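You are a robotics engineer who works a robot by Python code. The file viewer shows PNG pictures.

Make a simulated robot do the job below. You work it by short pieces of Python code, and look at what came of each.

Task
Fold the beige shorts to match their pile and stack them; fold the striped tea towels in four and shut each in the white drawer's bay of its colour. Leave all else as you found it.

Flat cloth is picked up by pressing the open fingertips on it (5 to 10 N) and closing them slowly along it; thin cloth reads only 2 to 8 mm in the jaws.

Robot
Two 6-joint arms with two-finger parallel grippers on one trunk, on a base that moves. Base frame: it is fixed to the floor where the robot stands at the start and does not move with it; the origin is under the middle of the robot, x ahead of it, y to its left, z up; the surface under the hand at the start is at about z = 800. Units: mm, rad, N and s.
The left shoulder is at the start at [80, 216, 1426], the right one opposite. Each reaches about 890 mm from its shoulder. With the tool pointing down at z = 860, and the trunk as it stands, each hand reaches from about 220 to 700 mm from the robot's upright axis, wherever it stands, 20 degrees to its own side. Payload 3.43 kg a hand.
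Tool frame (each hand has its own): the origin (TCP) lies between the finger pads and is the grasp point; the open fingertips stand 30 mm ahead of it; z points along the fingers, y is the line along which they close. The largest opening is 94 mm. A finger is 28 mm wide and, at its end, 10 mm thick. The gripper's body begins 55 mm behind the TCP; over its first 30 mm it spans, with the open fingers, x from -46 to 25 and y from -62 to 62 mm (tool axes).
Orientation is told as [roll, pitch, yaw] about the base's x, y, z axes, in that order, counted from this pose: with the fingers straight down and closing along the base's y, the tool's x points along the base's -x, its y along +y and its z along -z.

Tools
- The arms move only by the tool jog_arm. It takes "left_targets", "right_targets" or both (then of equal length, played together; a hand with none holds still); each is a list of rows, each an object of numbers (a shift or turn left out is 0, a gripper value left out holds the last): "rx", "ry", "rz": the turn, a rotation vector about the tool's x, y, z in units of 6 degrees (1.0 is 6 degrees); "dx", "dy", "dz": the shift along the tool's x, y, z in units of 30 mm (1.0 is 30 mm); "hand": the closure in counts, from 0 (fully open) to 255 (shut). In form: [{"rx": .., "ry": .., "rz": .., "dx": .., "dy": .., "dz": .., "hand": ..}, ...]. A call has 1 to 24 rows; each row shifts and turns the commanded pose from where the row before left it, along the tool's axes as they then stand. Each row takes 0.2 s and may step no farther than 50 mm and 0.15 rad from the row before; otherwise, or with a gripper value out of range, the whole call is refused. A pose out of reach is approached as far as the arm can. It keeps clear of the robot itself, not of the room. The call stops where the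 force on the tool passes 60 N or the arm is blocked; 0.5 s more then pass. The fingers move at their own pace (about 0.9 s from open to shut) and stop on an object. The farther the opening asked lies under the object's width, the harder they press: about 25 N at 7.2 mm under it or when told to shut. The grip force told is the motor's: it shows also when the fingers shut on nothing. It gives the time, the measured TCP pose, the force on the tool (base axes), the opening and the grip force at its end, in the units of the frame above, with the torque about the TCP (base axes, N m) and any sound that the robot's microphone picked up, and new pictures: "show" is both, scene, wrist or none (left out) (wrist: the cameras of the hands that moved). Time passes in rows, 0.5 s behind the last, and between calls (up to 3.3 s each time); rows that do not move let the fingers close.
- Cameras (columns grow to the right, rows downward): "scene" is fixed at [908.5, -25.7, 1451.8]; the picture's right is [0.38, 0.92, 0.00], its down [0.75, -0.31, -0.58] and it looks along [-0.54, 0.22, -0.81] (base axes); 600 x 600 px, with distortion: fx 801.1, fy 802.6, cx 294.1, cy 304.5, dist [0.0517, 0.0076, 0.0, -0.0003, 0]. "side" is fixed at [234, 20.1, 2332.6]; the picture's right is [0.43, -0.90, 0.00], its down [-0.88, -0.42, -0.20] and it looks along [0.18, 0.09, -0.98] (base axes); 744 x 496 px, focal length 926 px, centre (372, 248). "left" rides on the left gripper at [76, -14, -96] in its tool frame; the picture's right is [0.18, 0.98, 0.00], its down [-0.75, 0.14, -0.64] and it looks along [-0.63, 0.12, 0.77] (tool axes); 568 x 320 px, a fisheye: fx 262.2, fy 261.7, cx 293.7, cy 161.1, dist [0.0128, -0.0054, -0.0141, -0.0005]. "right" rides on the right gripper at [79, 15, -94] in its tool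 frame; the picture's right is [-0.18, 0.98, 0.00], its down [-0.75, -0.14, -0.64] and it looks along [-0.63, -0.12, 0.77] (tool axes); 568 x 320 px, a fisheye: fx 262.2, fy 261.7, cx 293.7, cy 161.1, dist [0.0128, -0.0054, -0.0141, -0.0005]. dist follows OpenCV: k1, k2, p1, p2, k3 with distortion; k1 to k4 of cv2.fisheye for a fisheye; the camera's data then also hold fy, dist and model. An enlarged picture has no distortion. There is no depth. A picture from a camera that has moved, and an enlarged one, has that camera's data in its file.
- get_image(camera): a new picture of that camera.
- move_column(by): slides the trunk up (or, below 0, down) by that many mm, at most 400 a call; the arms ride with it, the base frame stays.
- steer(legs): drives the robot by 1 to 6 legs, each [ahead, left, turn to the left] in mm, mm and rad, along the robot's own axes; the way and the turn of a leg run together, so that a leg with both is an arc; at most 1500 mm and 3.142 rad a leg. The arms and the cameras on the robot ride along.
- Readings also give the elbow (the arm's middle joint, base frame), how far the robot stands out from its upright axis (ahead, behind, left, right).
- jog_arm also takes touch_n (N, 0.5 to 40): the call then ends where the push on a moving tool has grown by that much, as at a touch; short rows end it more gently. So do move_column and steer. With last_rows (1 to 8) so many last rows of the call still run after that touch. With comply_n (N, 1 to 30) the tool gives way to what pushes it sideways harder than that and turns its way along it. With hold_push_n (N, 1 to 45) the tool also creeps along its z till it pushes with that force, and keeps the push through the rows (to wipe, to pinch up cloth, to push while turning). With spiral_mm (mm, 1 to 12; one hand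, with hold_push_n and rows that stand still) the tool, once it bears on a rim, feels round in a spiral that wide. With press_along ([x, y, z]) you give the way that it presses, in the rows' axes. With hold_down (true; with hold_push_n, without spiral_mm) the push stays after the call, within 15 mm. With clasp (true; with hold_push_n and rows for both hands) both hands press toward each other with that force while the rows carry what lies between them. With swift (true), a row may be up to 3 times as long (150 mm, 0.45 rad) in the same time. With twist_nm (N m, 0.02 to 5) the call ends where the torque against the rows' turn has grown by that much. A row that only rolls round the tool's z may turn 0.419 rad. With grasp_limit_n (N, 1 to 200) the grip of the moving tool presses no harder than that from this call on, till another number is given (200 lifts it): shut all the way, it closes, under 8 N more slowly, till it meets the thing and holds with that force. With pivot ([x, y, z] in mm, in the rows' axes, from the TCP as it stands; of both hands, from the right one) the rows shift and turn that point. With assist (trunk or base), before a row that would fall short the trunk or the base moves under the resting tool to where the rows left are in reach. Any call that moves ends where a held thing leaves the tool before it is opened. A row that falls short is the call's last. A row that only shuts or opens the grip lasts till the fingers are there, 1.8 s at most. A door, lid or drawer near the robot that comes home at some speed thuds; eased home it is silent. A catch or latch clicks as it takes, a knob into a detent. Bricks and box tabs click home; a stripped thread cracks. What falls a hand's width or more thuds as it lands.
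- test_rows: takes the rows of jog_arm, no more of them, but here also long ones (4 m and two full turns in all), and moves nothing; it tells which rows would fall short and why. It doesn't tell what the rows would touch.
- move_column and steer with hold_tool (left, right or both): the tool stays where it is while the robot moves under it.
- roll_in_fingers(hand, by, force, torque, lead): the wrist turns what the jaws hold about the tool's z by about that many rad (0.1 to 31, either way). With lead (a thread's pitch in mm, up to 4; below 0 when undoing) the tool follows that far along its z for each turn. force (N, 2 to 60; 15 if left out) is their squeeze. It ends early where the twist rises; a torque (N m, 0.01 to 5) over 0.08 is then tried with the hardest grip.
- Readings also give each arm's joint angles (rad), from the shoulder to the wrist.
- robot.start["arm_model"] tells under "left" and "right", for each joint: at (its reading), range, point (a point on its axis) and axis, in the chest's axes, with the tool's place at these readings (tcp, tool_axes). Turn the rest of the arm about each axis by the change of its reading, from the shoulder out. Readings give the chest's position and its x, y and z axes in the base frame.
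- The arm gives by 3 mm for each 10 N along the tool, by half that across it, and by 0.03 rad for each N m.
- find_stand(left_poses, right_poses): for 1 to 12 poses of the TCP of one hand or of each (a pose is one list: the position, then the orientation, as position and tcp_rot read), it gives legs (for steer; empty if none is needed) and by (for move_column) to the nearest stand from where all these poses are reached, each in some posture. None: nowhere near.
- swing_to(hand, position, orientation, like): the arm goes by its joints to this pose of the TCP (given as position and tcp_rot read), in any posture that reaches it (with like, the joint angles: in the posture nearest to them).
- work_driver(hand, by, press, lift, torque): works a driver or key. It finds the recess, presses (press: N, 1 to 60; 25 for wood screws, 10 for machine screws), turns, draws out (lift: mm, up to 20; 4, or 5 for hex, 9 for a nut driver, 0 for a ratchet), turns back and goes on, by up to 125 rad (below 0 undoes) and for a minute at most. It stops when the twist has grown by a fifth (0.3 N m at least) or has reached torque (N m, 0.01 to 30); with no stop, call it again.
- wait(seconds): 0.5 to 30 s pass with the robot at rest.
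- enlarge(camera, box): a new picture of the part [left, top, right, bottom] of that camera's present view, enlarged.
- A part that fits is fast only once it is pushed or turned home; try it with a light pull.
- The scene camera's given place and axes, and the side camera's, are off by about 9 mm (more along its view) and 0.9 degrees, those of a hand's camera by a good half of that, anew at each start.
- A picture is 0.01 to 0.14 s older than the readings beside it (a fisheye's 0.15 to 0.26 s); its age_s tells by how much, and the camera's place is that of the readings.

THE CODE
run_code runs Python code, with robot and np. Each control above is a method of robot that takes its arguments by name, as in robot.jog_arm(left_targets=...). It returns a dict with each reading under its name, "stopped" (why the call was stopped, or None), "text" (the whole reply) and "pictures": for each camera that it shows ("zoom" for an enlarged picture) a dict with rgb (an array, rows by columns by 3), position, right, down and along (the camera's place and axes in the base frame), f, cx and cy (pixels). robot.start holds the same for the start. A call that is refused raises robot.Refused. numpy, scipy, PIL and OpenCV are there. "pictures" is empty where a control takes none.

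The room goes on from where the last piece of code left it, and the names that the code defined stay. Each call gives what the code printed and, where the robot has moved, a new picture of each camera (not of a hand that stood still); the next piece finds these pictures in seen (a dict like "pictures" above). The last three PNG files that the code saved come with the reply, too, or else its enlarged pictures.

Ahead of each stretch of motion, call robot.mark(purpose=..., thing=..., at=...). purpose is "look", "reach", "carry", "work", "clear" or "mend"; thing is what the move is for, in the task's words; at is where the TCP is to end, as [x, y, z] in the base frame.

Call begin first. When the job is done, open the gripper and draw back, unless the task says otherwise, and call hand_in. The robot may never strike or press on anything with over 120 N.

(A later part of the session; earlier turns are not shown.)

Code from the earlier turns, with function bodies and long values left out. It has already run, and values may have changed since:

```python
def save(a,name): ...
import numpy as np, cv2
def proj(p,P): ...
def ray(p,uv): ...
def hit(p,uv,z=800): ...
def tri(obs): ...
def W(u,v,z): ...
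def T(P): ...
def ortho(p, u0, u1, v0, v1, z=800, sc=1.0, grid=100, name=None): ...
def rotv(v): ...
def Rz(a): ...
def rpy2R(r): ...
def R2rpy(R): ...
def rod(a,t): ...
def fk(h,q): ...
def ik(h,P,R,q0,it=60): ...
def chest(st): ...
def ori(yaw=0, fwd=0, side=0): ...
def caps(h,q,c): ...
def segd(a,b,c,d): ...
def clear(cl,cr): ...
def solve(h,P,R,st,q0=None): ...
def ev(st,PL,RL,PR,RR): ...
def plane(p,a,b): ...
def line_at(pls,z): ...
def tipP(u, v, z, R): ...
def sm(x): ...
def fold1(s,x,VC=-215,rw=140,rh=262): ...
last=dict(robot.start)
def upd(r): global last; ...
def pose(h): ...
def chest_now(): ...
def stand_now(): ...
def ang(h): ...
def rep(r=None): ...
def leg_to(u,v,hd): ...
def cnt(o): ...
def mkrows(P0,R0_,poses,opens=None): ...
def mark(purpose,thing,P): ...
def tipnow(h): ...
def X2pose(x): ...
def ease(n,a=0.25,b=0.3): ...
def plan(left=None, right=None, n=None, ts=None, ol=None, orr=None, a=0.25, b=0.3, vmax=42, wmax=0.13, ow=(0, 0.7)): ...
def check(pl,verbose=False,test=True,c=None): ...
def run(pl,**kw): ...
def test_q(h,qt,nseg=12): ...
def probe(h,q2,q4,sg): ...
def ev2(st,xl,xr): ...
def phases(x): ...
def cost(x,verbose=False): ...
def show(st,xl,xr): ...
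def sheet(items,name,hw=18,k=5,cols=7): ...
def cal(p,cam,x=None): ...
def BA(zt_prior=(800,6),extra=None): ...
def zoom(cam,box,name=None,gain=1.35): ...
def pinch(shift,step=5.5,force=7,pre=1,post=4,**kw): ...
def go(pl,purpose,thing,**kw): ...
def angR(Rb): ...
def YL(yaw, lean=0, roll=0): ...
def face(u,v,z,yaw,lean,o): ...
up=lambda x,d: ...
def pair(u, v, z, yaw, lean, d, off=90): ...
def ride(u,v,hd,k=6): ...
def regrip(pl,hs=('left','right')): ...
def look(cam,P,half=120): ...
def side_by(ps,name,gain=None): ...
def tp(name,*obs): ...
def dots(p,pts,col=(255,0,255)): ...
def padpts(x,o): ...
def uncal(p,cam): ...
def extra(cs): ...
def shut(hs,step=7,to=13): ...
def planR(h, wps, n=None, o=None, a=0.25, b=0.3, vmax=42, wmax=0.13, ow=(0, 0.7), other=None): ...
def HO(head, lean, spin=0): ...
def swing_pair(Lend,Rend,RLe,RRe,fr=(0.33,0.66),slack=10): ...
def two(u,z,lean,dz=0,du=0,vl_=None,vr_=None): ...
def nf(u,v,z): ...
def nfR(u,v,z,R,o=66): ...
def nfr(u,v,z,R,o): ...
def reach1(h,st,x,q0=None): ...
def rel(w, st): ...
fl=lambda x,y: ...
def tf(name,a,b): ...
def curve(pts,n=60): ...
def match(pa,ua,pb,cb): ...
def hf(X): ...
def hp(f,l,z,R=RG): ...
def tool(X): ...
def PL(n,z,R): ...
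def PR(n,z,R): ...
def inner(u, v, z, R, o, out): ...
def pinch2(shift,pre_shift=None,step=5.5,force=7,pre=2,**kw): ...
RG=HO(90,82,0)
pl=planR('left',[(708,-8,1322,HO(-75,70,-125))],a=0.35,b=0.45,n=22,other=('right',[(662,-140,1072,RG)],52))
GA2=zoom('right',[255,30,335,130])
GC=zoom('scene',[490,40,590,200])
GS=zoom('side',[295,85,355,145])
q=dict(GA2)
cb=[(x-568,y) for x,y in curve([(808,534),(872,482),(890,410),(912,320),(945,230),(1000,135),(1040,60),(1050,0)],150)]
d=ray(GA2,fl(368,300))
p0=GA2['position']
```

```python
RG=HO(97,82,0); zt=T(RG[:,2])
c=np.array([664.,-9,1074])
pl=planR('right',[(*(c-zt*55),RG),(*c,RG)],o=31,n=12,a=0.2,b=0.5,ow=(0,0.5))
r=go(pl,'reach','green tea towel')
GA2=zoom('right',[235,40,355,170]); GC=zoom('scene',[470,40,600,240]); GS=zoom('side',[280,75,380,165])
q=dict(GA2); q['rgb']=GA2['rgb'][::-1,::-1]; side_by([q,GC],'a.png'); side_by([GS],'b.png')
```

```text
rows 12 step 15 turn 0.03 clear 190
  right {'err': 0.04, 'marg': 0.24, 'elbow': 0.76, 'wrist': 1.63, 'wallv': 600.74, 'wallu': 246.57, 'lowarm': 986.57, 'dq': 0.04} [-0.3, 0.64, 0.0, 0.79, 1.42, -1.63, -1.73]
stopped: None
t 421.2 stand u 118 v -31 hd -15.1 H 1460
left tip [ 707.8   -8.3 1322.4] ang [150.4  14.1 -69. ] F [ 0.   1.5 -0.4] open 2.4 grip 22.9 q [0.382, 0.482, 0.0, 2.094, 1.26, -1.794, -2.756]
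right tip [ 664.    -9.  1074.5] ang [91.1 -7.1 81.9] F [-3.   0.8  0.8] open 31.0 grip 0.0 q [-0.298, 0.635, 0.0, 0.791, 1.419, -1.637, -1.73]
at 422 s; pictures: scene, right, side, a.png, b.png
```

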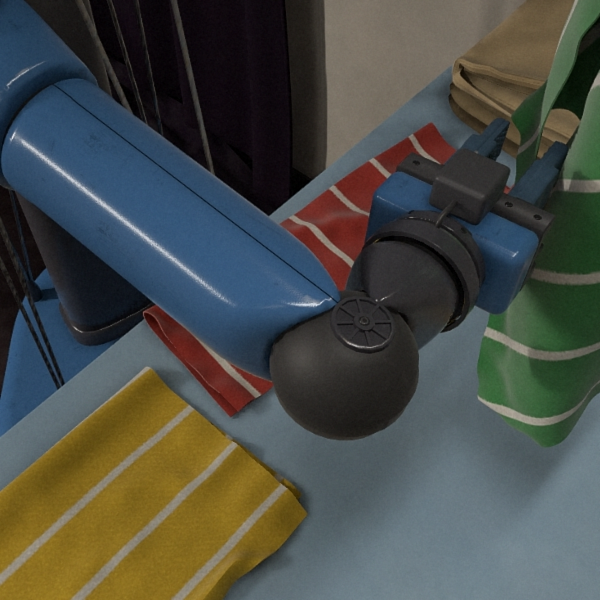

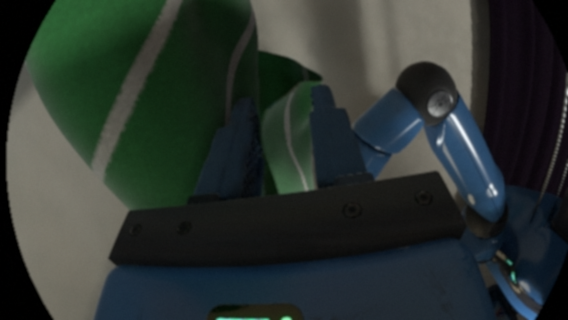

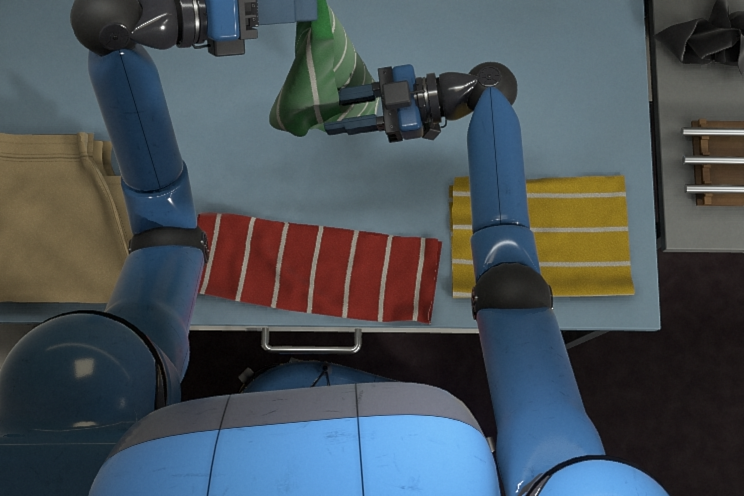

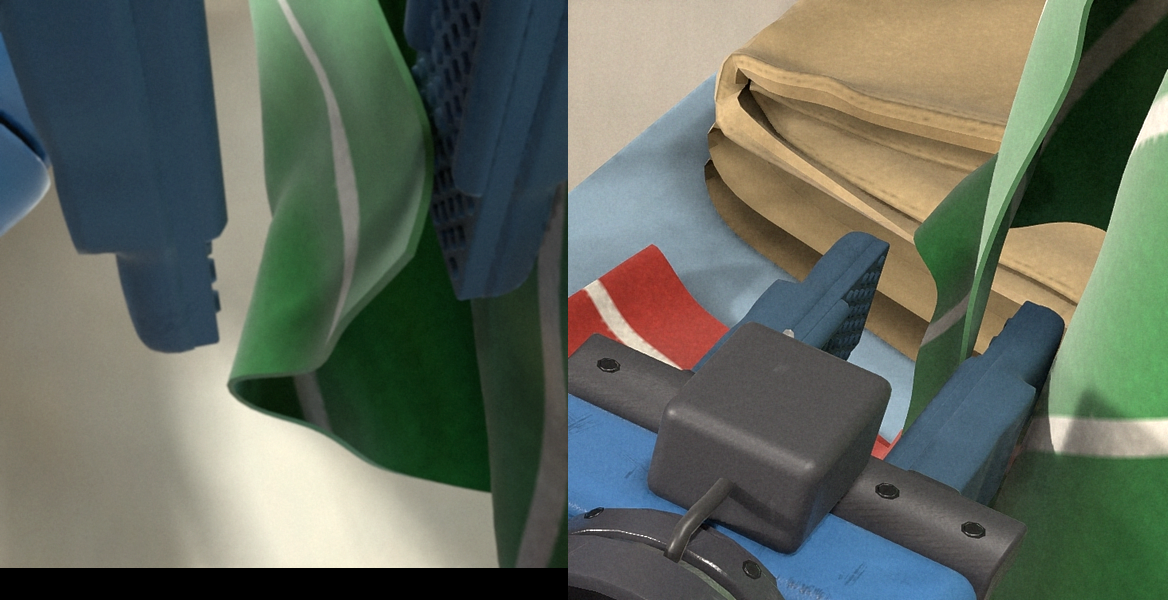

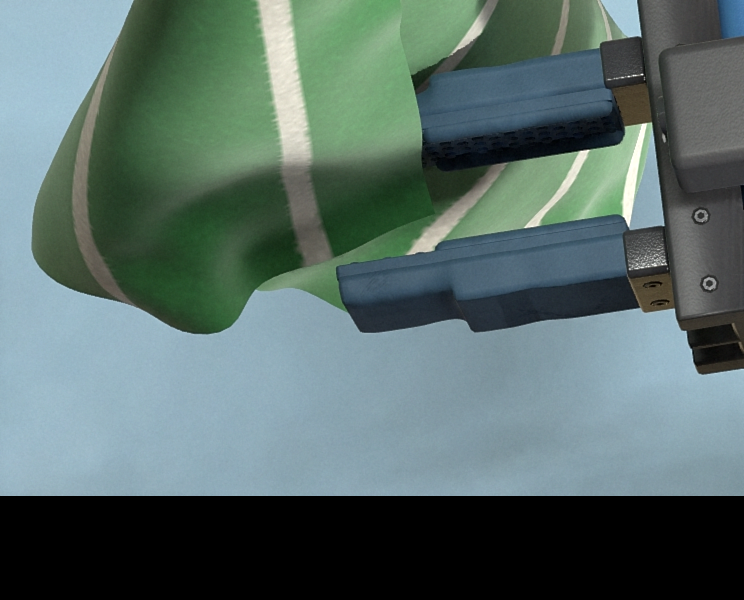

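```python
P,R=pose('right'); D=R@np.array([0,0,7.])+W(2,0,0)
mark('reach','green tea towel',P+D)
r=upd(robot.jog_arm(right_targets=mkrows(P,R,[(P+D*f,R) for f in (0.5,0.9,1)],[27,20,13])))
r=upd(robot.jog_arm(right_targets=[{'hand':255}])); rep(r)
GA2=zoom('right',[235,40,355,170]); GS=zoom('side',[280,75,380,165])
q=dict(GA2); q['rgb']=GA2['rgb'][::-1,::-1]; side_by([q,GS],'a.png')
```

```text
stopped: None
t 427.9 stand u 118 v -31 hd -15.1 H 1460
left tip [ 707.8   -8.4 1322.4] ang [150.4  14.1 -69. ] F [ 0.3  1.6 -0.7] open 2.4 grip 22.6 q [0.382, 0.482, 0.0, 2.094, 1.26, -1.794, -2.756]
right tip [ 665.4   -1.8 1073.8] ang [91.1 -6.9 81.9] F [-2.1  1.3  1.8] open 6.2 grip 6.2 q [-0.312, 0.642, 0.0, 0.775, 1.421, -1.621, -1.735]
at 428 s; pictures: scene, right, side, a.png
```

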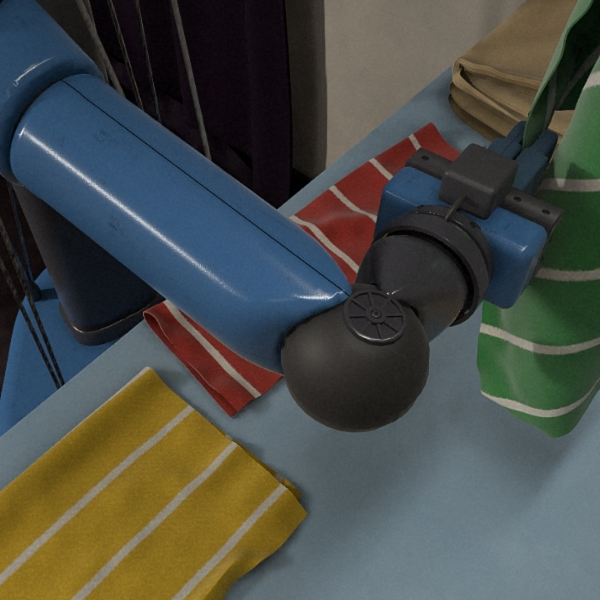

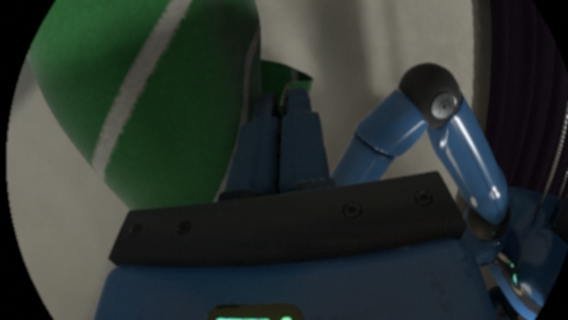

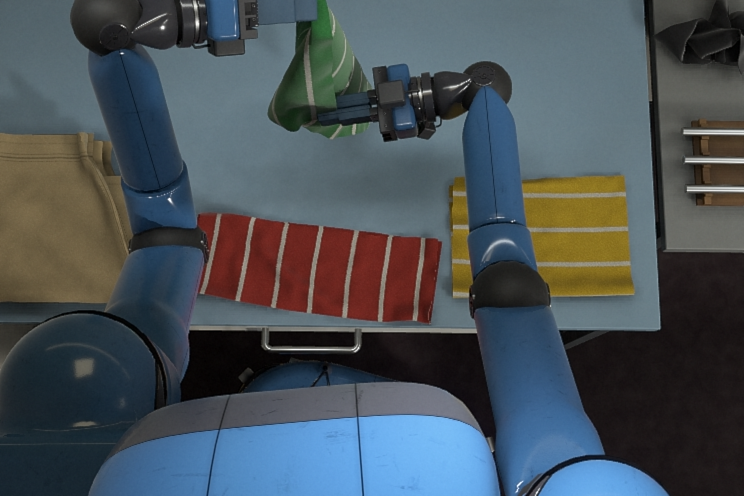

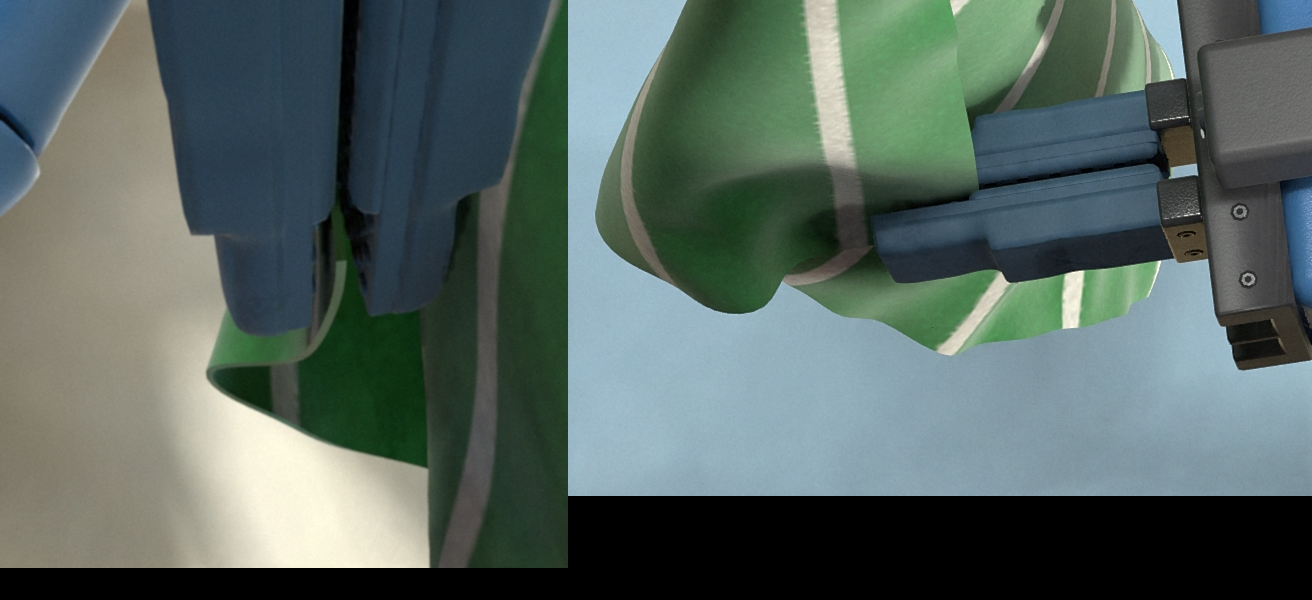

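```python
def squeeze(h):
    o=last[h+'_opening']
    r=upd(robot.jog_arm(**{h+'_targets':[{'hand':cnt(max(7.5,o+3.3))},{'hand':255}]})); print(h,last[h+'_opening'],last[h+'_grip_force'],last['time_s']); return r
r=squeeze('right')
GS=zoom('side',[280,75,380,165]); side_by([GS],'a.png')
```

```text
right 6.0 25.0 432.6
at 433 s; pictures: scene, side, a.png
```

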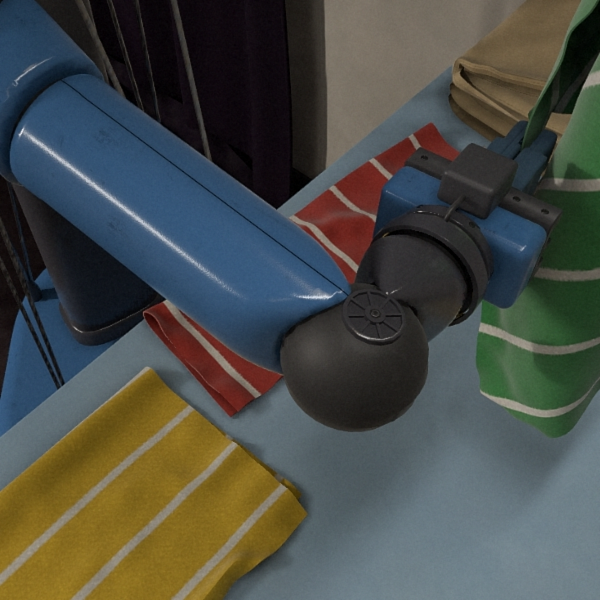

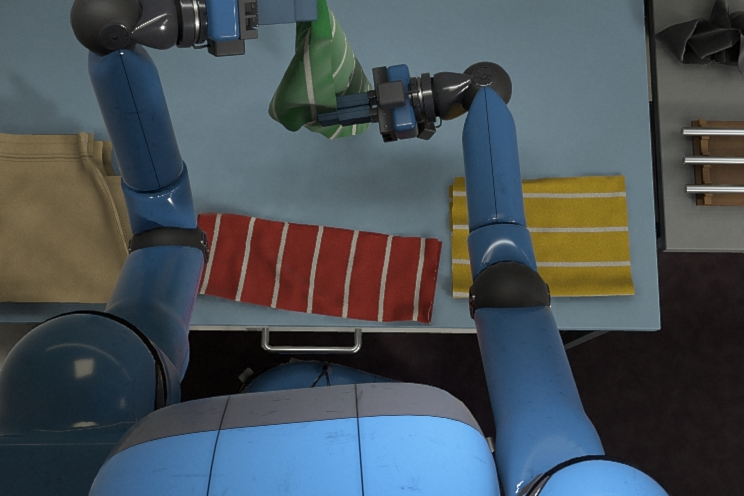

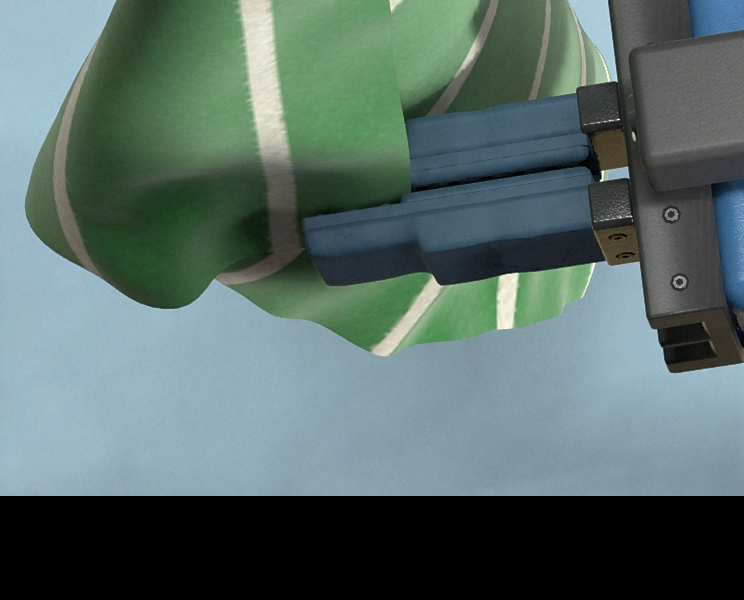

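```python
lg=ride(116,-25,0,k=3)
mark('carry','green tea towel',W(682,150,1322))
r=upd(robot.steer(legs=[lg])); r=upd(robot.wait(seconds=0.5)); rep(r)
Le=(800,106,1240,HO(-12,62,-80)); Re=(800,-146,1240,HO(12,62,80))
L,Rr=swing_pair(Le[:3],Re[:3],Le[3],Re[3],fr=(0.25,0.5,0.75),slack=8)
pl=planR('left',L,other=('right',Rr,None),n=24,a=0.3,b=0.35)
for x,y in list(zip(pl['poses']['left'],pl['poses']['right']))[::3]:
    A=T(x[0]+30*x[1][:,2]); B=T(y[0]+30*y[1][:,2]); print(A.round(0),B.round(0),np.linalg.norm(A-B).round(0),'zL',T(x[1][:,2]).round(1),'xL',T(x[1][:,0]).round(1),'zR',T(y[1][:,2]).round(1),'xR',T(y[1][:,0]).round(1))
check(pl)
```

```text
[118. -29. -10.] [ 703.   45. 1323.] 309 244 [ 660.   48. 1074.] 544 249
[117. -27.  -5.] [ 694.   98. 1323.] 264 265 [ 650.   97. 1074.] 494 243
[116. -25.   0.] [ 680.  150. 1323.] 221 290 [ 636.  145. 1074.] 446 237
stopped: None
t 435.4 stand u 116 v -25 hd -0.1 H 1460
left tip [ 679.9  149.5 1322.4] ang [156.2  27.9 -67. ] F [ 0.4  0.1 -0.9] open 2.4 grip 22.4 q [0.382, 0.482, 0.0, 2.094, 1.26, -1.794, -2.758]
right tip [ 637.2  144.8 1073.7] ang [ 93.2 -21.8  81.6] F [-1.2  1.3  3. ] open 6.0 grip 24.8 q [-0.312, 0.642, 0.0, 0.771, 1.424, -1.62, -1.738]
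[ 681.  149. 1322.] [ 638.  143. 1074.] 252.0 zL [ 0.5 -0.8 -0.3] xL [0.8 0.2 0.5] zR [-0.4  0.9 -0.1] xR [ 0.1 -0.1 -1. ]
[ 692.  147. 1322.] [ 650.  117. 1079.] 248.0 zL [ 0.5 -0.8 -0.3] xL [0.8 0.3 0.5] zR [-0.3  0.9 -0.2] xR [ 0.1 -0.2 -1. ]
[ 712.  146. 1322.] [ 673.   68. 1094.] 244.0 zL [ 0.6 -0.7 -0.3] xL [0.8 0.5 0.4] zR [-0.1  0.9 -0.4] xR [ 0.2 -0.4 -0.9]
[ 733.  151. 1313.] [ 699.   10. 1117.] 244.0 zL [ 0.7 -0.6 -0.3] xL [0.7 0.7 0.3] zR [ 0.2  0.8 -0.5] xR [ 0.3 -0.5 -0.8]
[ 751.  148. 1295.] [ 726.  -44. 1149.] 242.0 zL [ 0.8 -0.5 -0.3] xL [0.6 0.8 0.1] zR [ 0.4  0.7 -0.6] xR [ 0.3 -0.7 -0.6]
[ 769.  139. 1270.] [ 755.  -89. 1187.] 243.0 zL [ 0.8 -0.4 -0.4] xL [0.4 0.9 0. ] zR [ 0.6  0.5 -0.6] xR [ 0.3 -0.8 -0.4]
[ 786.  124. 1252.] [ 780. -123. 1218.] 250.0 zL [ 0.9 -0.3 -0.4] xL [ 0.3  1.  -0.1] zR [ 0.8  0.3 -0.5] xR [ 0.2 -0.9 -0.3]
[ 798.  109. 1242.] [ 797. -142. 1236.] 252.0 zL [ 0.9 -0.2 -0.5] xL [ 0.1  1.  -0.1] zR [ 0.8  0.2 -0.5] xR [ 0.1 -1.  -0.2]
rows 24 step 22 turn 0.10 clear 181
  left {'err': 0.04, 'marg': 0.22, 'elbow': 2.05, 'wrist': 1.34, 'wallv': 221.09, 'wallu': 189.96, 'lowarm': 1077.74, 'dq': 0.08} [-0.1, 0.37, 0.0, 2.05, 0.1, -1.34, -1.47]
  right {'err': 0.02, 'marg': 0.39, 'elbow': 0.79, 'wrist': 1.34, 'wallv': 447.83, 'wallu': 189.96, 'lowarm': 987.03, 'dq': 0.11} [-0.13, 0.38, 0.0, 2.04, 0.08, -1.34, -1.45]
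  test: every row is in reach
at 436 s; pictures: scene, right, left, side
```

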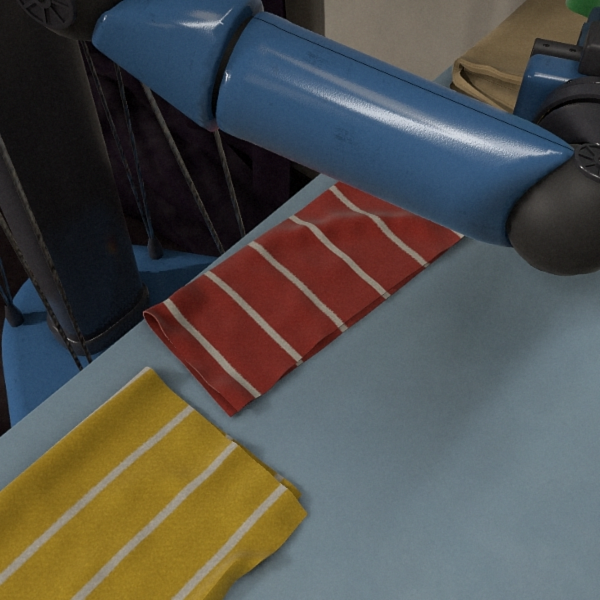

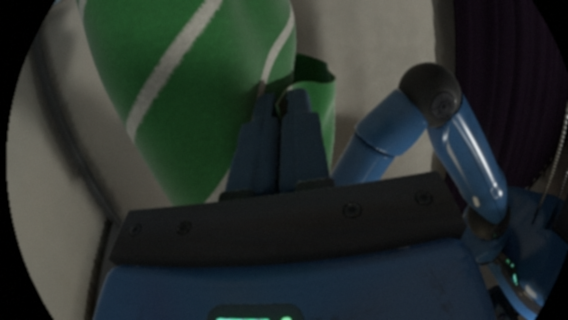

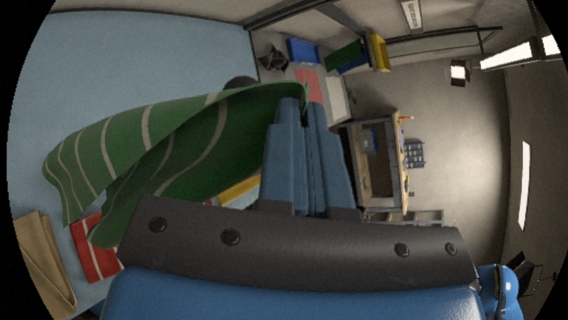

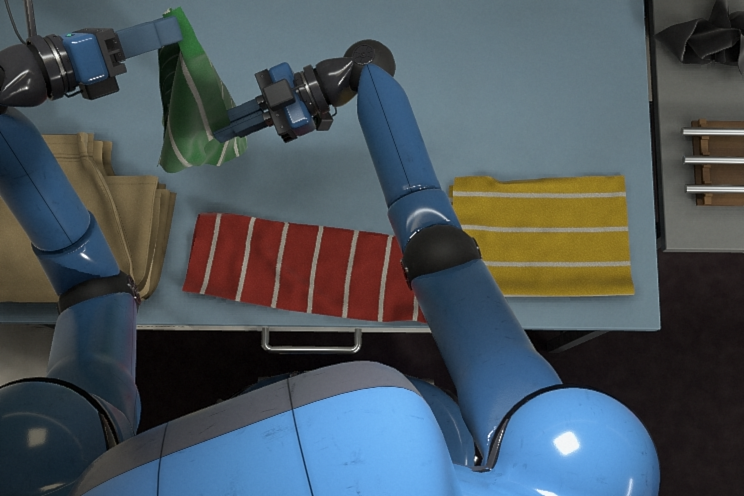

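```python
go(pl,'work','green tea towel',at='right')
r=upd(robot.wait(seconds=0.6))
GS=zoom('side',[180,0,520,200]); GC=zoom('scene',[380,150,600,600]); l=zoom('left',[60,20,380,300]); rr=zoom('right',[190,10,510,290])
side_by([GS,GC],'a.png'); side_by([l,rr],'b.png')
```

```text
rows 24 step 22 turn 0.10 clear 181
  left {'err': 0.04, 'marg': 0.22, 'elbow': 2.05, 'wrist': 1.34, 'wallv': 221.09, 'wallu': 189.96, 'lowarm': 1077.74, 'dq': 0.08} [-0.1, 0.37, 0.0, 2.05, 0.1, -1.34, -1.47]
  right {'err': 0.02, 'marg': 0.39, 'elbow': 0.79, 'wrist': 1.34, 'wallv': 447.83, 'wallu': 189.96, 'lowarm': 987.03, 'dq': 0.11} [-0.13, 0.38, 0.0, 2.04, 0.08, -1.34, -1.45]
stopped: None
t 444.2 stand u 116 v -25 hd -0.1 H 1460
left tip [ 800.8  105.6 1240.3] ang [-104.4   59.5  -21.2] F [-2.4  0.7 -1. ] open 2.4 grip 22.5 q [-0.101, 0.375, 0.0, 2.051, 0.098, -1.351, -1.471]
right tip [ 800.3 -146.6 1239.6] ang [104.   59.8  21. ] F [-5.5 -1.6 -0.3] open 6.0 grip 25.0 q [-0.131, 0.375, 0.0, 2.046, 0.068, -1.34, -1.449]
at 445 s; pictures: scene, right, left, side, a.png, b.png
```

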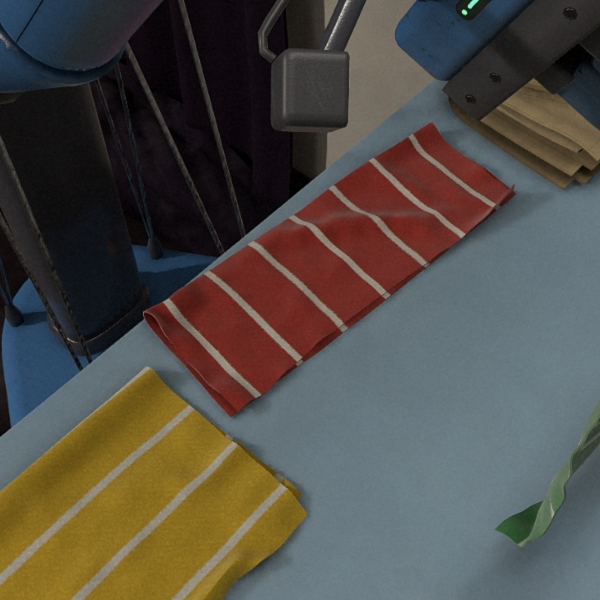

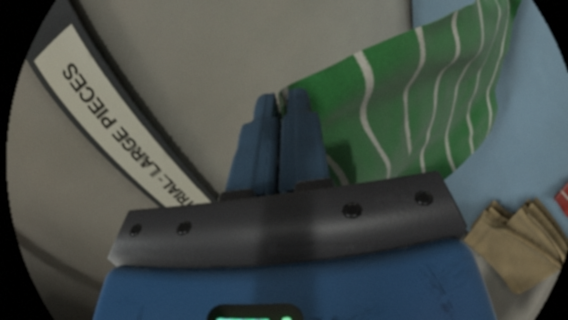

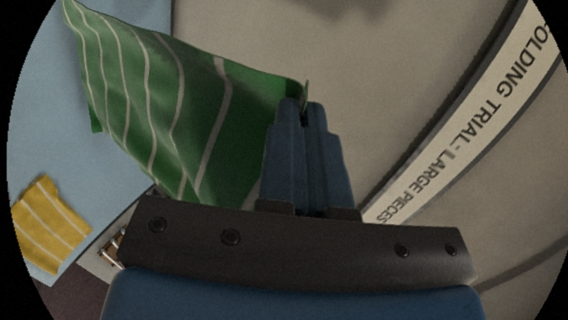

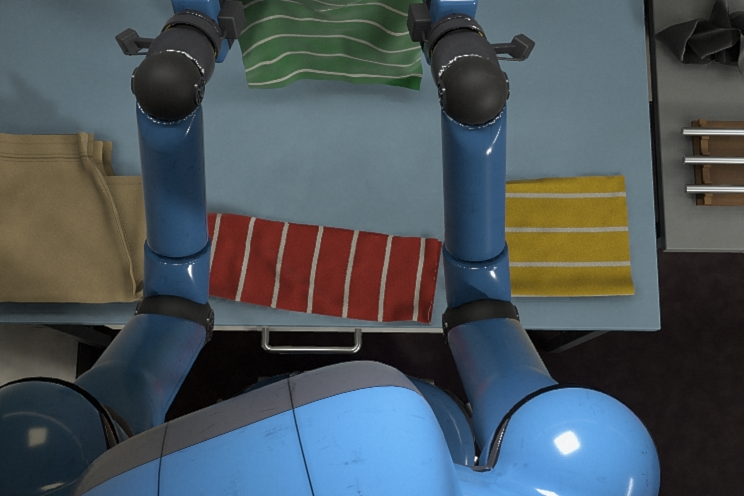

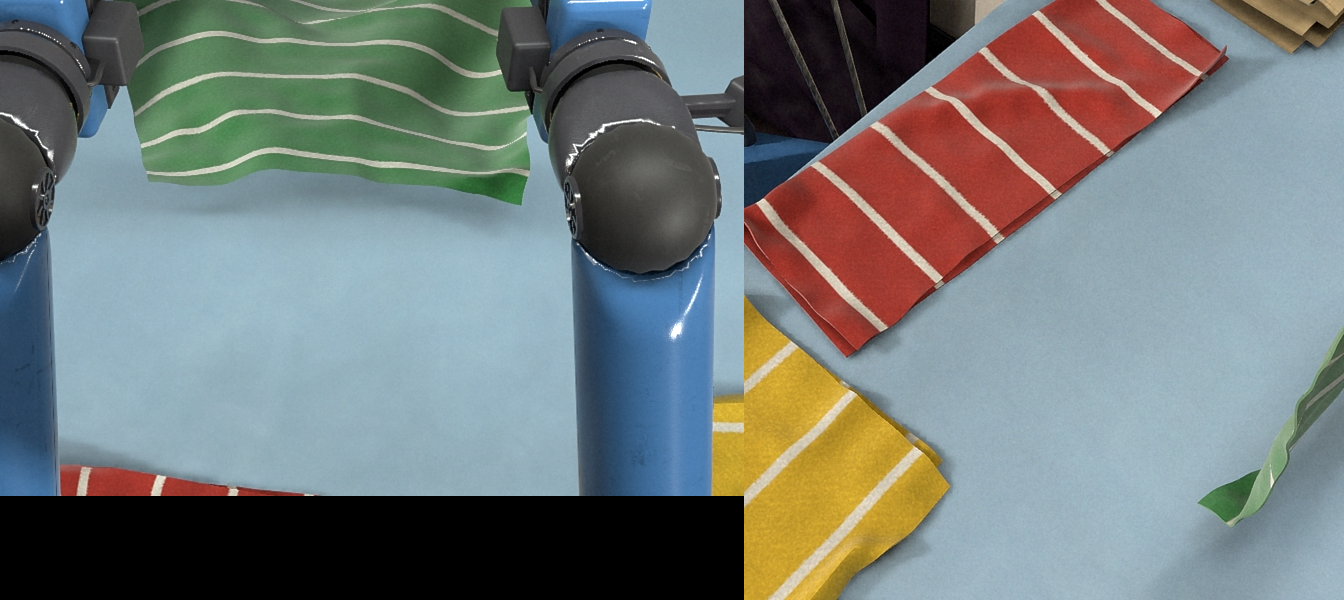

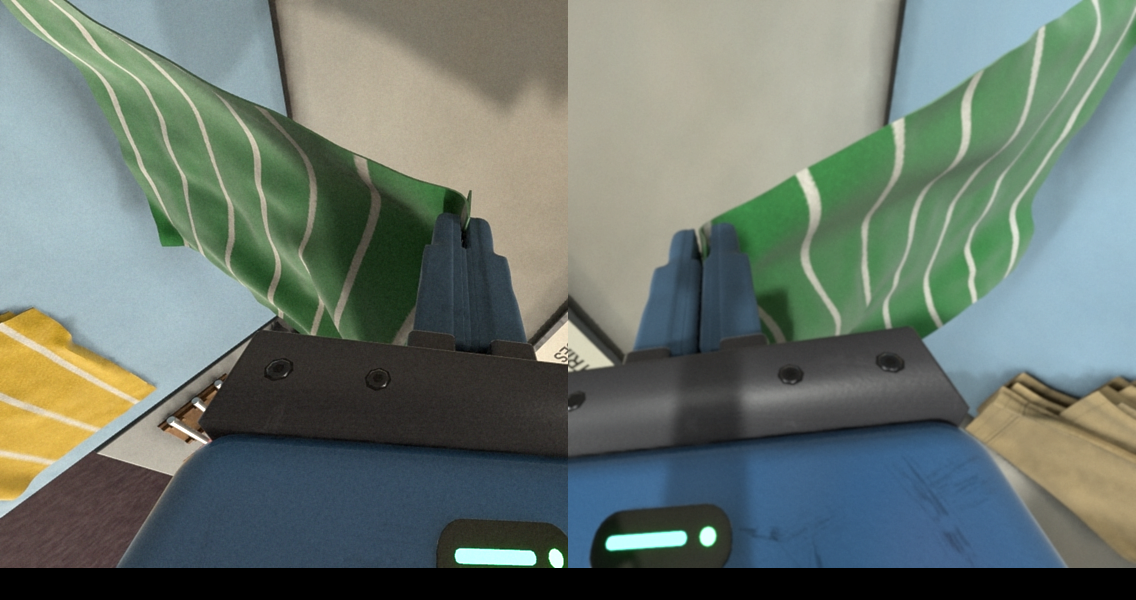

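```python
def PP(u,z,ln,dz=-16,du=0,d=254,v=-20,sp=(12,80)): return (u+du,v+d/2,z+dz,HO(-sp[0],ln,-sp[1])),(u,v-d/2,z,HO(sp[0],ln,sp[1]))
W_=[PP(865,1228,62,-10),PP(878,1196,60),PP(805,1172,56),PP(740,1135,52,sp=(10,82)),PP(675,1098,48,-14,4,sp=(8,84))]
pl=planR('left',[w[0] for w in W_],other=('right',[w[1] for w in W_],None),n=22,a=0.2,b=0.2)
go(pl,'work','green tea towel',at='right')
GS=zoom('side',[180,0,520,230]); GC=zoom('scene',[350,150,600,600])
side_by([GS,GC],'a.png')
```

```text
rows 22 step 22 turn 0.02 clear 180
  left {'err': 0.02, 'marg': 0.39, 'elbow': 1.68, 'wrist': 1.11, 'wallv': 362.77, 'wallu': 112.42, 'lowarm': 1044.75, 'dq': 0.08} [-0.19, -0.02, 0.0, 2.18, -0.04, -1.32, -1.42]
  right {'err': 0.02, 'marg': 0.36, 'elbow': 1.69, 'wrist': 1.15, 'wallv': 714.84, 'wallu': 112.42, 'lowarm': 1045.24, 'dq': 0.08} [-0.23, -0.0, 0.0, 2.21, -0.06, -1.37, -1.4]
stopped: None
t 453.6 stand u 116 v -25 hd -0.1 H 1460
left tip [ 679.   106.8 1084.3] ang [-95.7  47.4  -8.9] F [0.2 1.3 0.9] open 2.4 grip 22.0 q [-0.187, -0.019, 0.0, 2.176, -0.037, -1.319, -1.421]
right tip [ 674.3 -147.  1098.3] ang [96.1 47.5  8.8] F [-4.2  1.2  0.1] open 6.0 grip 24.8 q [-0.227, -0.005, 0.0, 2.21, -0.065, -1.367, -1.4]
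at 454 s; pictures: scene, right, left, side, a.png
```

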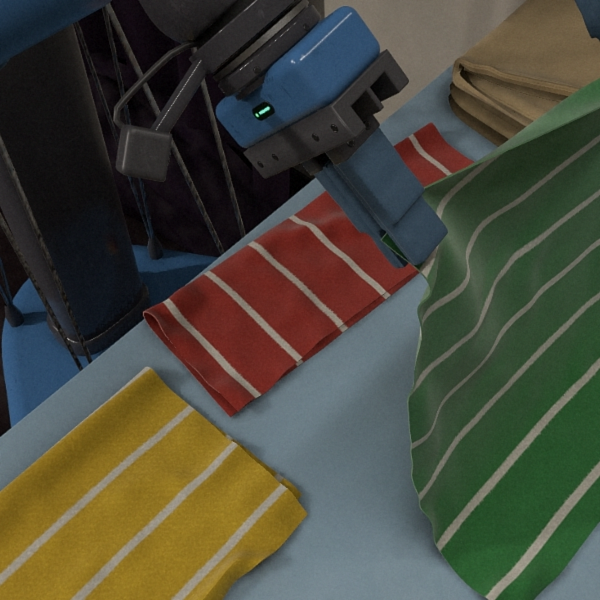

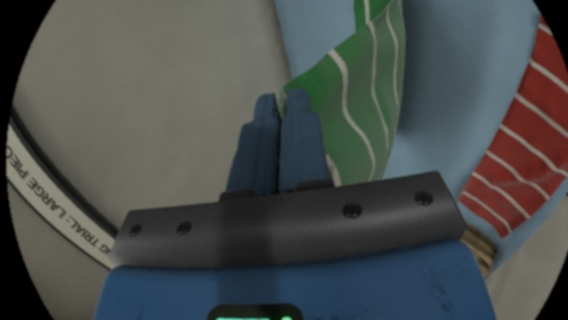

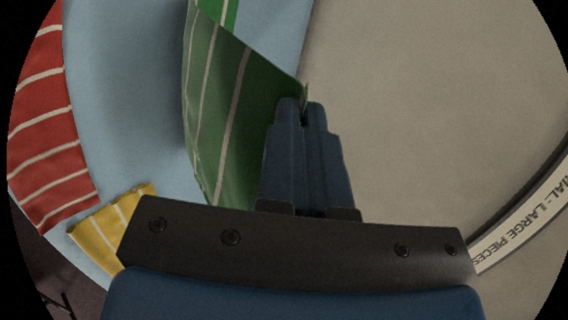

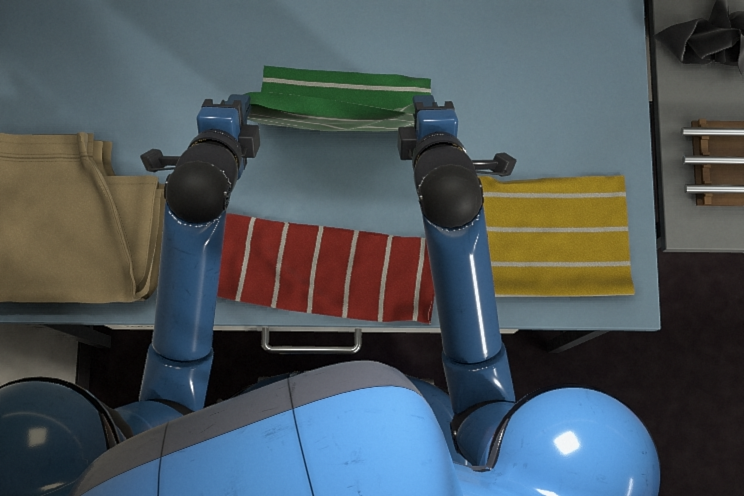

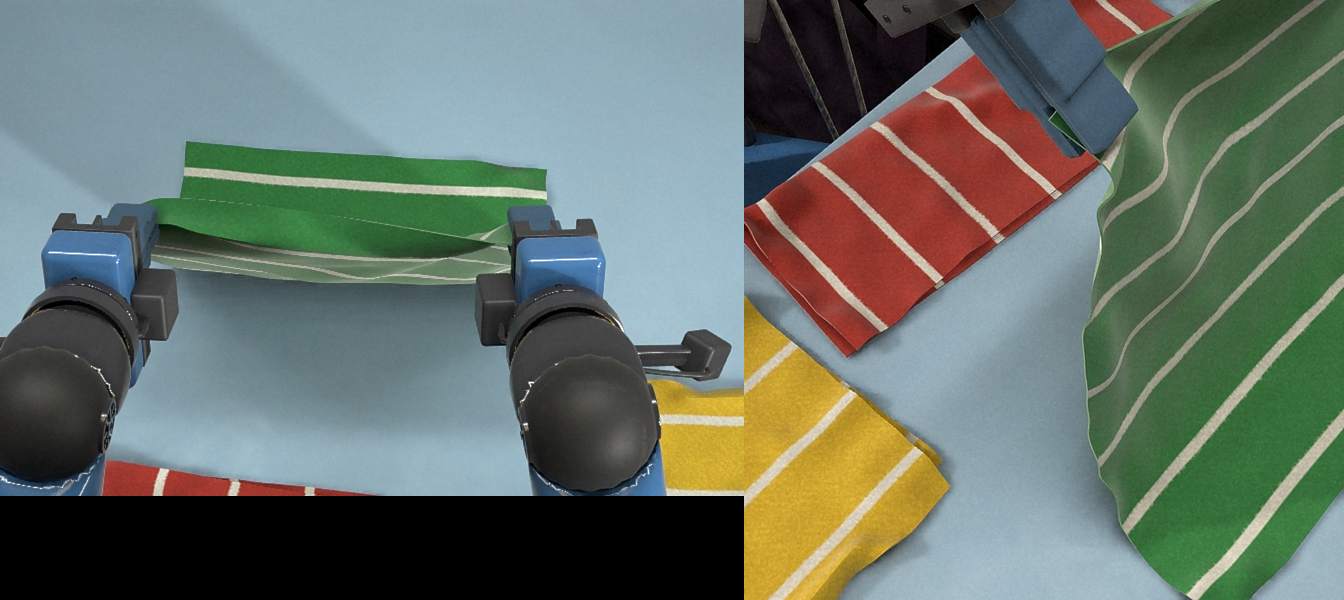

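```python
W_=[PP(620,1000,38,-14,-4,sp=(5,86)),PP(552,1000,28,-14,-8,sp=(3,88))]
mark('work','green tea towel',W(*W_[-1][1][:3])-30*W_[-1][1][3][:,2])
r=upd(robot.move_column(by=-100))
pl=planR('left',[w[0] for w in W_],other=('right',[w[1] for w in W_],None),n=10,a=0.25,b=0.35)
go(pl,'work','green tea towel',at='right')
GS=zoom('side',[180,40,520,270]); GC=zoom('scene',[250,150,600,600])
side_by([GS,GC],'a.png'); ortho(GS,540,860,-220,180,z=802,sc=2.2,grid=50,name='b.png')
```

```text
rows 10 step 16 turn 0.05 clear 163
  left {'err': 0.05, 'marg': 0.11, 'elbow': 2.19, 'wrist': 1.34, 'wallv': 362.32, 'wallu': 313.82, 'lowarm': 943.52, 'dq': 0.08} [-0.31, -0.1, 0.0, 2.46, -0.13, -1.88, -1.34]
  right {'err': 0.05, 'marg': 0.07, 'elbow': 2.22, 'wrist': 1.39, 'wallv': 706.27, 'wallu': 317.46, 'lowarm': 944.11, 'dq': 0.08} [-0.35, -0.04, 0.0, 2.45, -0.14, -1.93, -1.33]
stopped: None
t 458.2 stand u 116 v -25 hd -0.1 H 1360
left tip [543.9 107.5 985.6] ang [-91.3  28.2  -1.6] F [-0.8  1.3 -0.6] open 2.4 grip 22.3 q [-0.314, -0.108, 0.0, 2.461, -0.129, -1.873, -1.339]
right tip [ 551.6 -146.7  999.7] ang [91.8 27.8  1.7] F [-1.9  1.2 -0.7] open 5.8 grip 24.6 q [-0.344, -0.04, 0.0, 2.452, -0.141, -1.939, -1.333]
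at 458 s; pictures: scene, right, left, side, a.png, b.png
```

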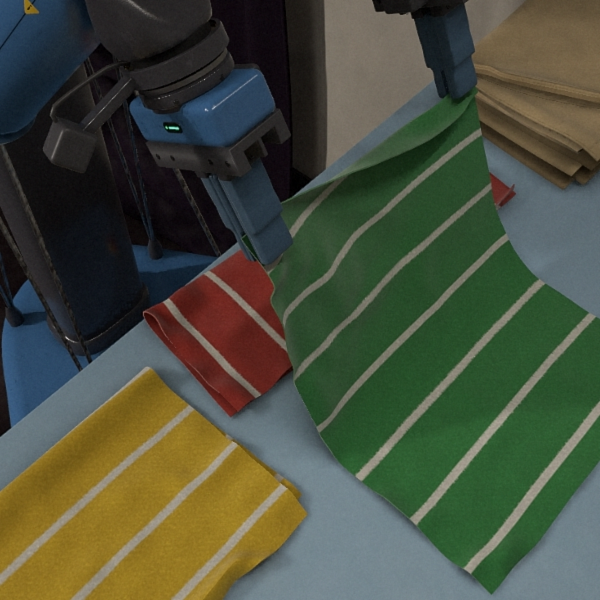

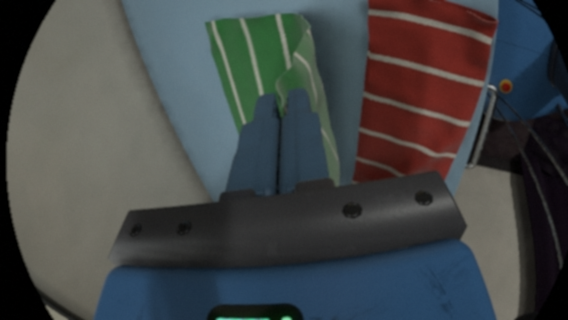

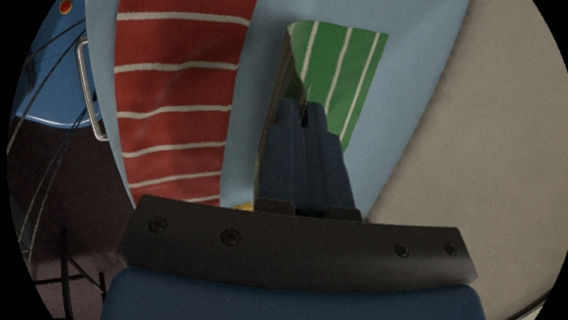

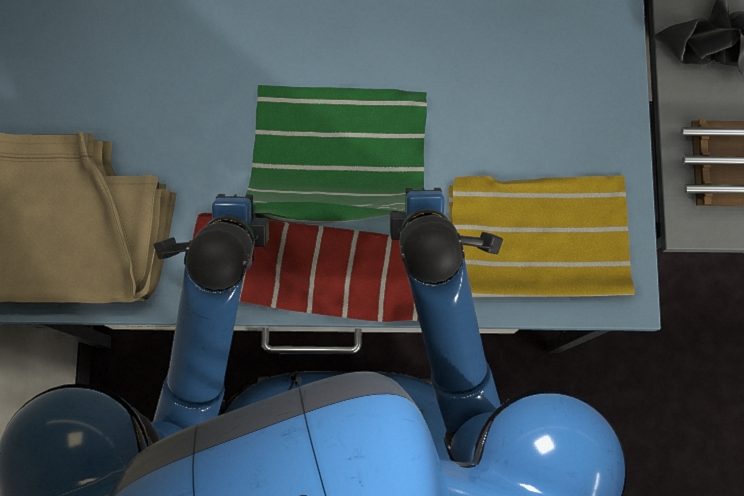

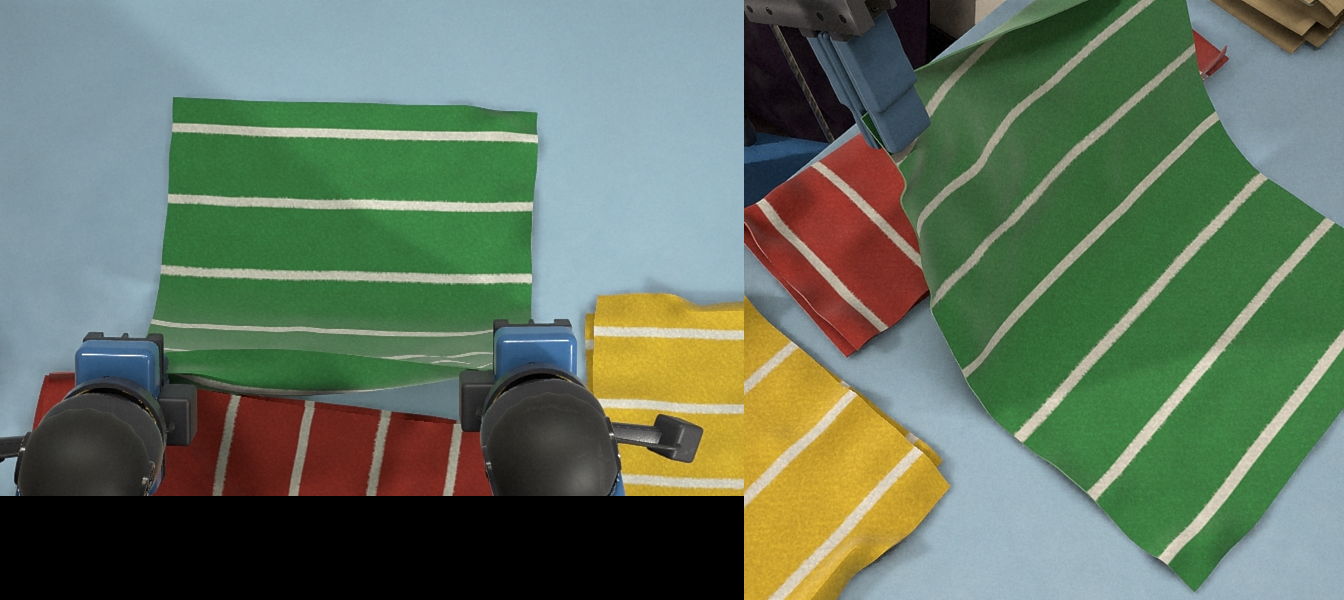

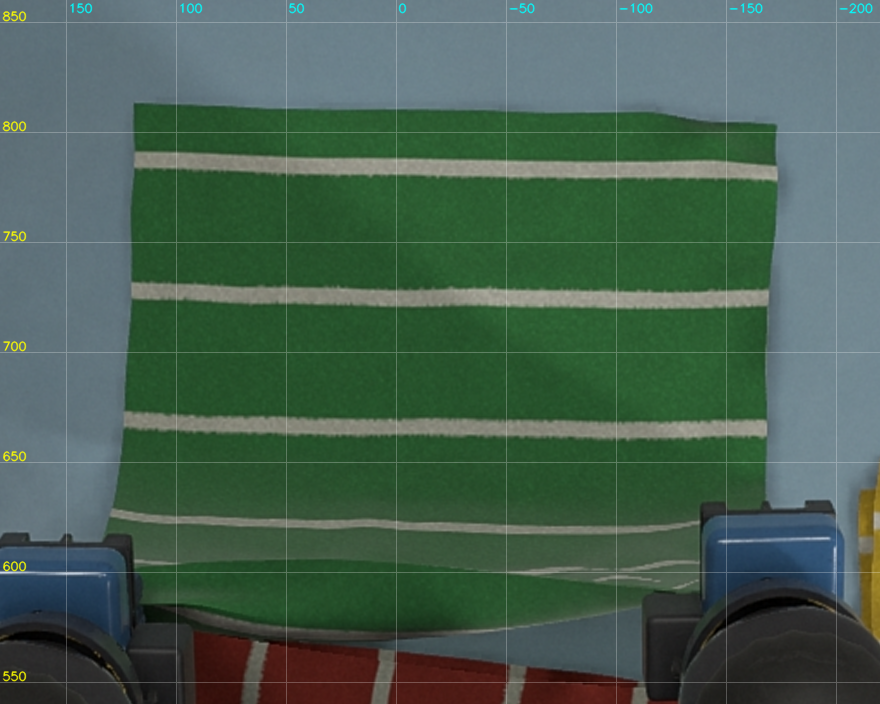

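```python
CL=np.array([813.5,119.]); CR=np.array([806,-173.]); a_=(CL-CR)/np.linalg.norm(CL-CR); n_=np.array([a_[1],-a_[0]])
def PL(n,z,R): c=CL-a_*21+n_*(n-206); return (c[0],c[1],800+z,R)
def PR(n,z,R): c=CR+a_*15+n_*(n-206); return (c[0],c[1],800+z,R)
L=[PL(0,166,HO(-2,22,-90)),PL(55,146,HO(-1.5,14,-90)),PL(110,100,HO(-1.5,6,-90)),PL(146,48,HO(-1.5,-2,-90)),PL(156,20,HO(-1.5,-5,-90))]
Rr=[PR(2,182,HO(0,23,90)),PR(62,160,HO(-1.5,15,90)),PR(122,108,HO(-1.5,6,90)),PR(163,50,HO(-1.5,-2,90)),PR(174,20,HO(-1.5,-5,90))]
pl=planR('left',L,other=('right',Rr,None),n=20,a=0.2,b=0.3)
check(pl)
```

```text
rows 20 step 21 turn 0.04 clear 160
  left {'err': 0.04, 'marg': 0.07, 'elbow': 0.65, 'wrist': 1.53, 'wallv': 362.74, 'wallu': 157.97, 'lowarm': 884.54, 'dq': 0.14} [-0.15, 0.79, 0.0, 0.65, 0.01, -1.53, -1.44]
  right {'err': 0.04, 'marg': 0.04, 'elbow': 0.48, 'wrist': 1.45, 'wallv': 706.33, 'wallu': 146.14, 'lowarm': 884.54, 'dq': 0.16} [-0.14, 0.88, 0.0, 0.48, 0.01, -1.45, -1.41]
  test: every row is in reach
at 458 s; pictures: scene, side
```

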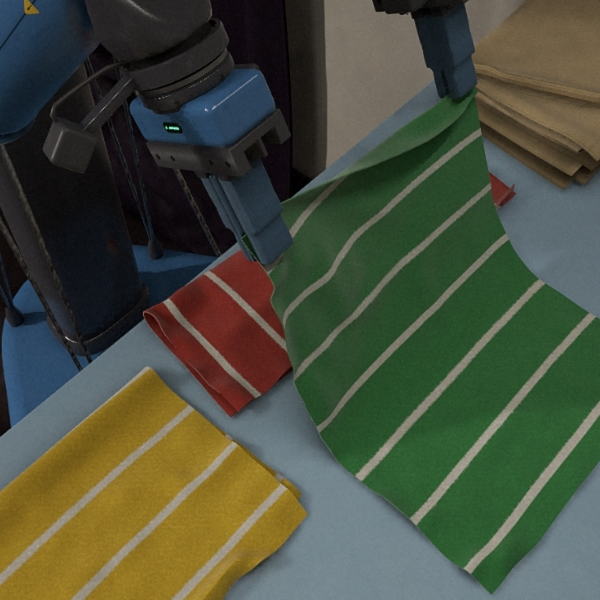

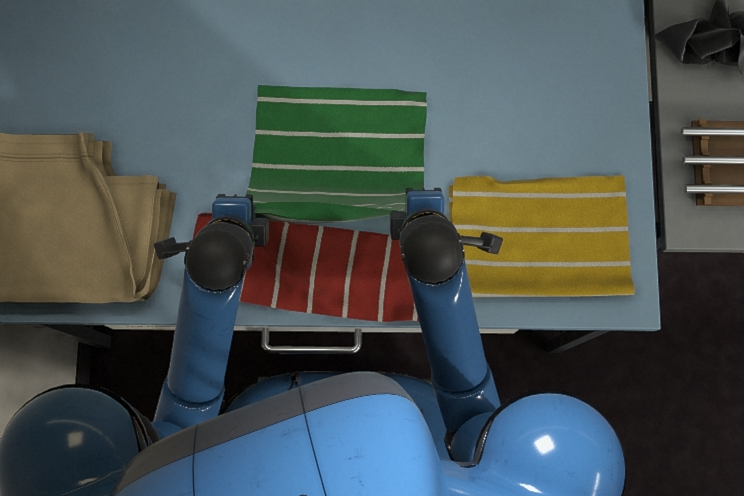

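```python
go(pl,'work','green tea towel',at='right')
GS=zoom('side',[200,40,500,240]); GC=zoom('scene',[300,250,600,600])
side_by([GS,GC],'a.png'); ortho(GS,560,860,-220,180,z=803,sc=2.2,grid=50,name='b.png')
l=zoom('left',[170,0,450,280]); rr=zoom('right',[140,0,420,280]); side_by([l,rr],'c.png')
```

```text
rows 20 step 21 turn 0.04 clear 160
  left {'err': 0.04, 'marg': 0.07, 'elbow': 0.65, 'wrist': 1.53, 'wallv': 362.74, 'wallu': 157.97, 'lowarm': 884.54, 'dq': 0.14} [-0.15, 0.79, 0.0, 0.65, 0.01, -1.53, -1.44]
  right {'err': 0.04, 'marg': 0.04, 'elbow': 0.48, 'wrist': 1.45, 'wallv': 706.33, 'wallu': 146.14, 'lowarm': 884.54, 'dq': 0.16} [-0.14, 0.88, 0.0, 0.48, 0.01, -1.45, -1.41]
stopped: None
t 463.5 stand u 116 v -25 hd -0.1 H 1360
left tip [762.4  98.8 819.3] ang [-91.7  -4.9   0. ] F [-0.1  2.1  0.7] open 2.4 grip 22.9 q [-0.154, 0.785, 0.0, 0.661, 0.012, -1.532, -1.445]
right tip [ 774.3 -157.7  819.8] ang [88.2 -4.6  0.1] F [-0.7 -0.3 -1.3] open 5.8 grip 24.5 q [-0.14, 0.855, 0.0, 0.529, 0.014, -1.463, -1.405]
at 464 s; pictures: scene, right, left, side, a.png, b.png, c.png
```

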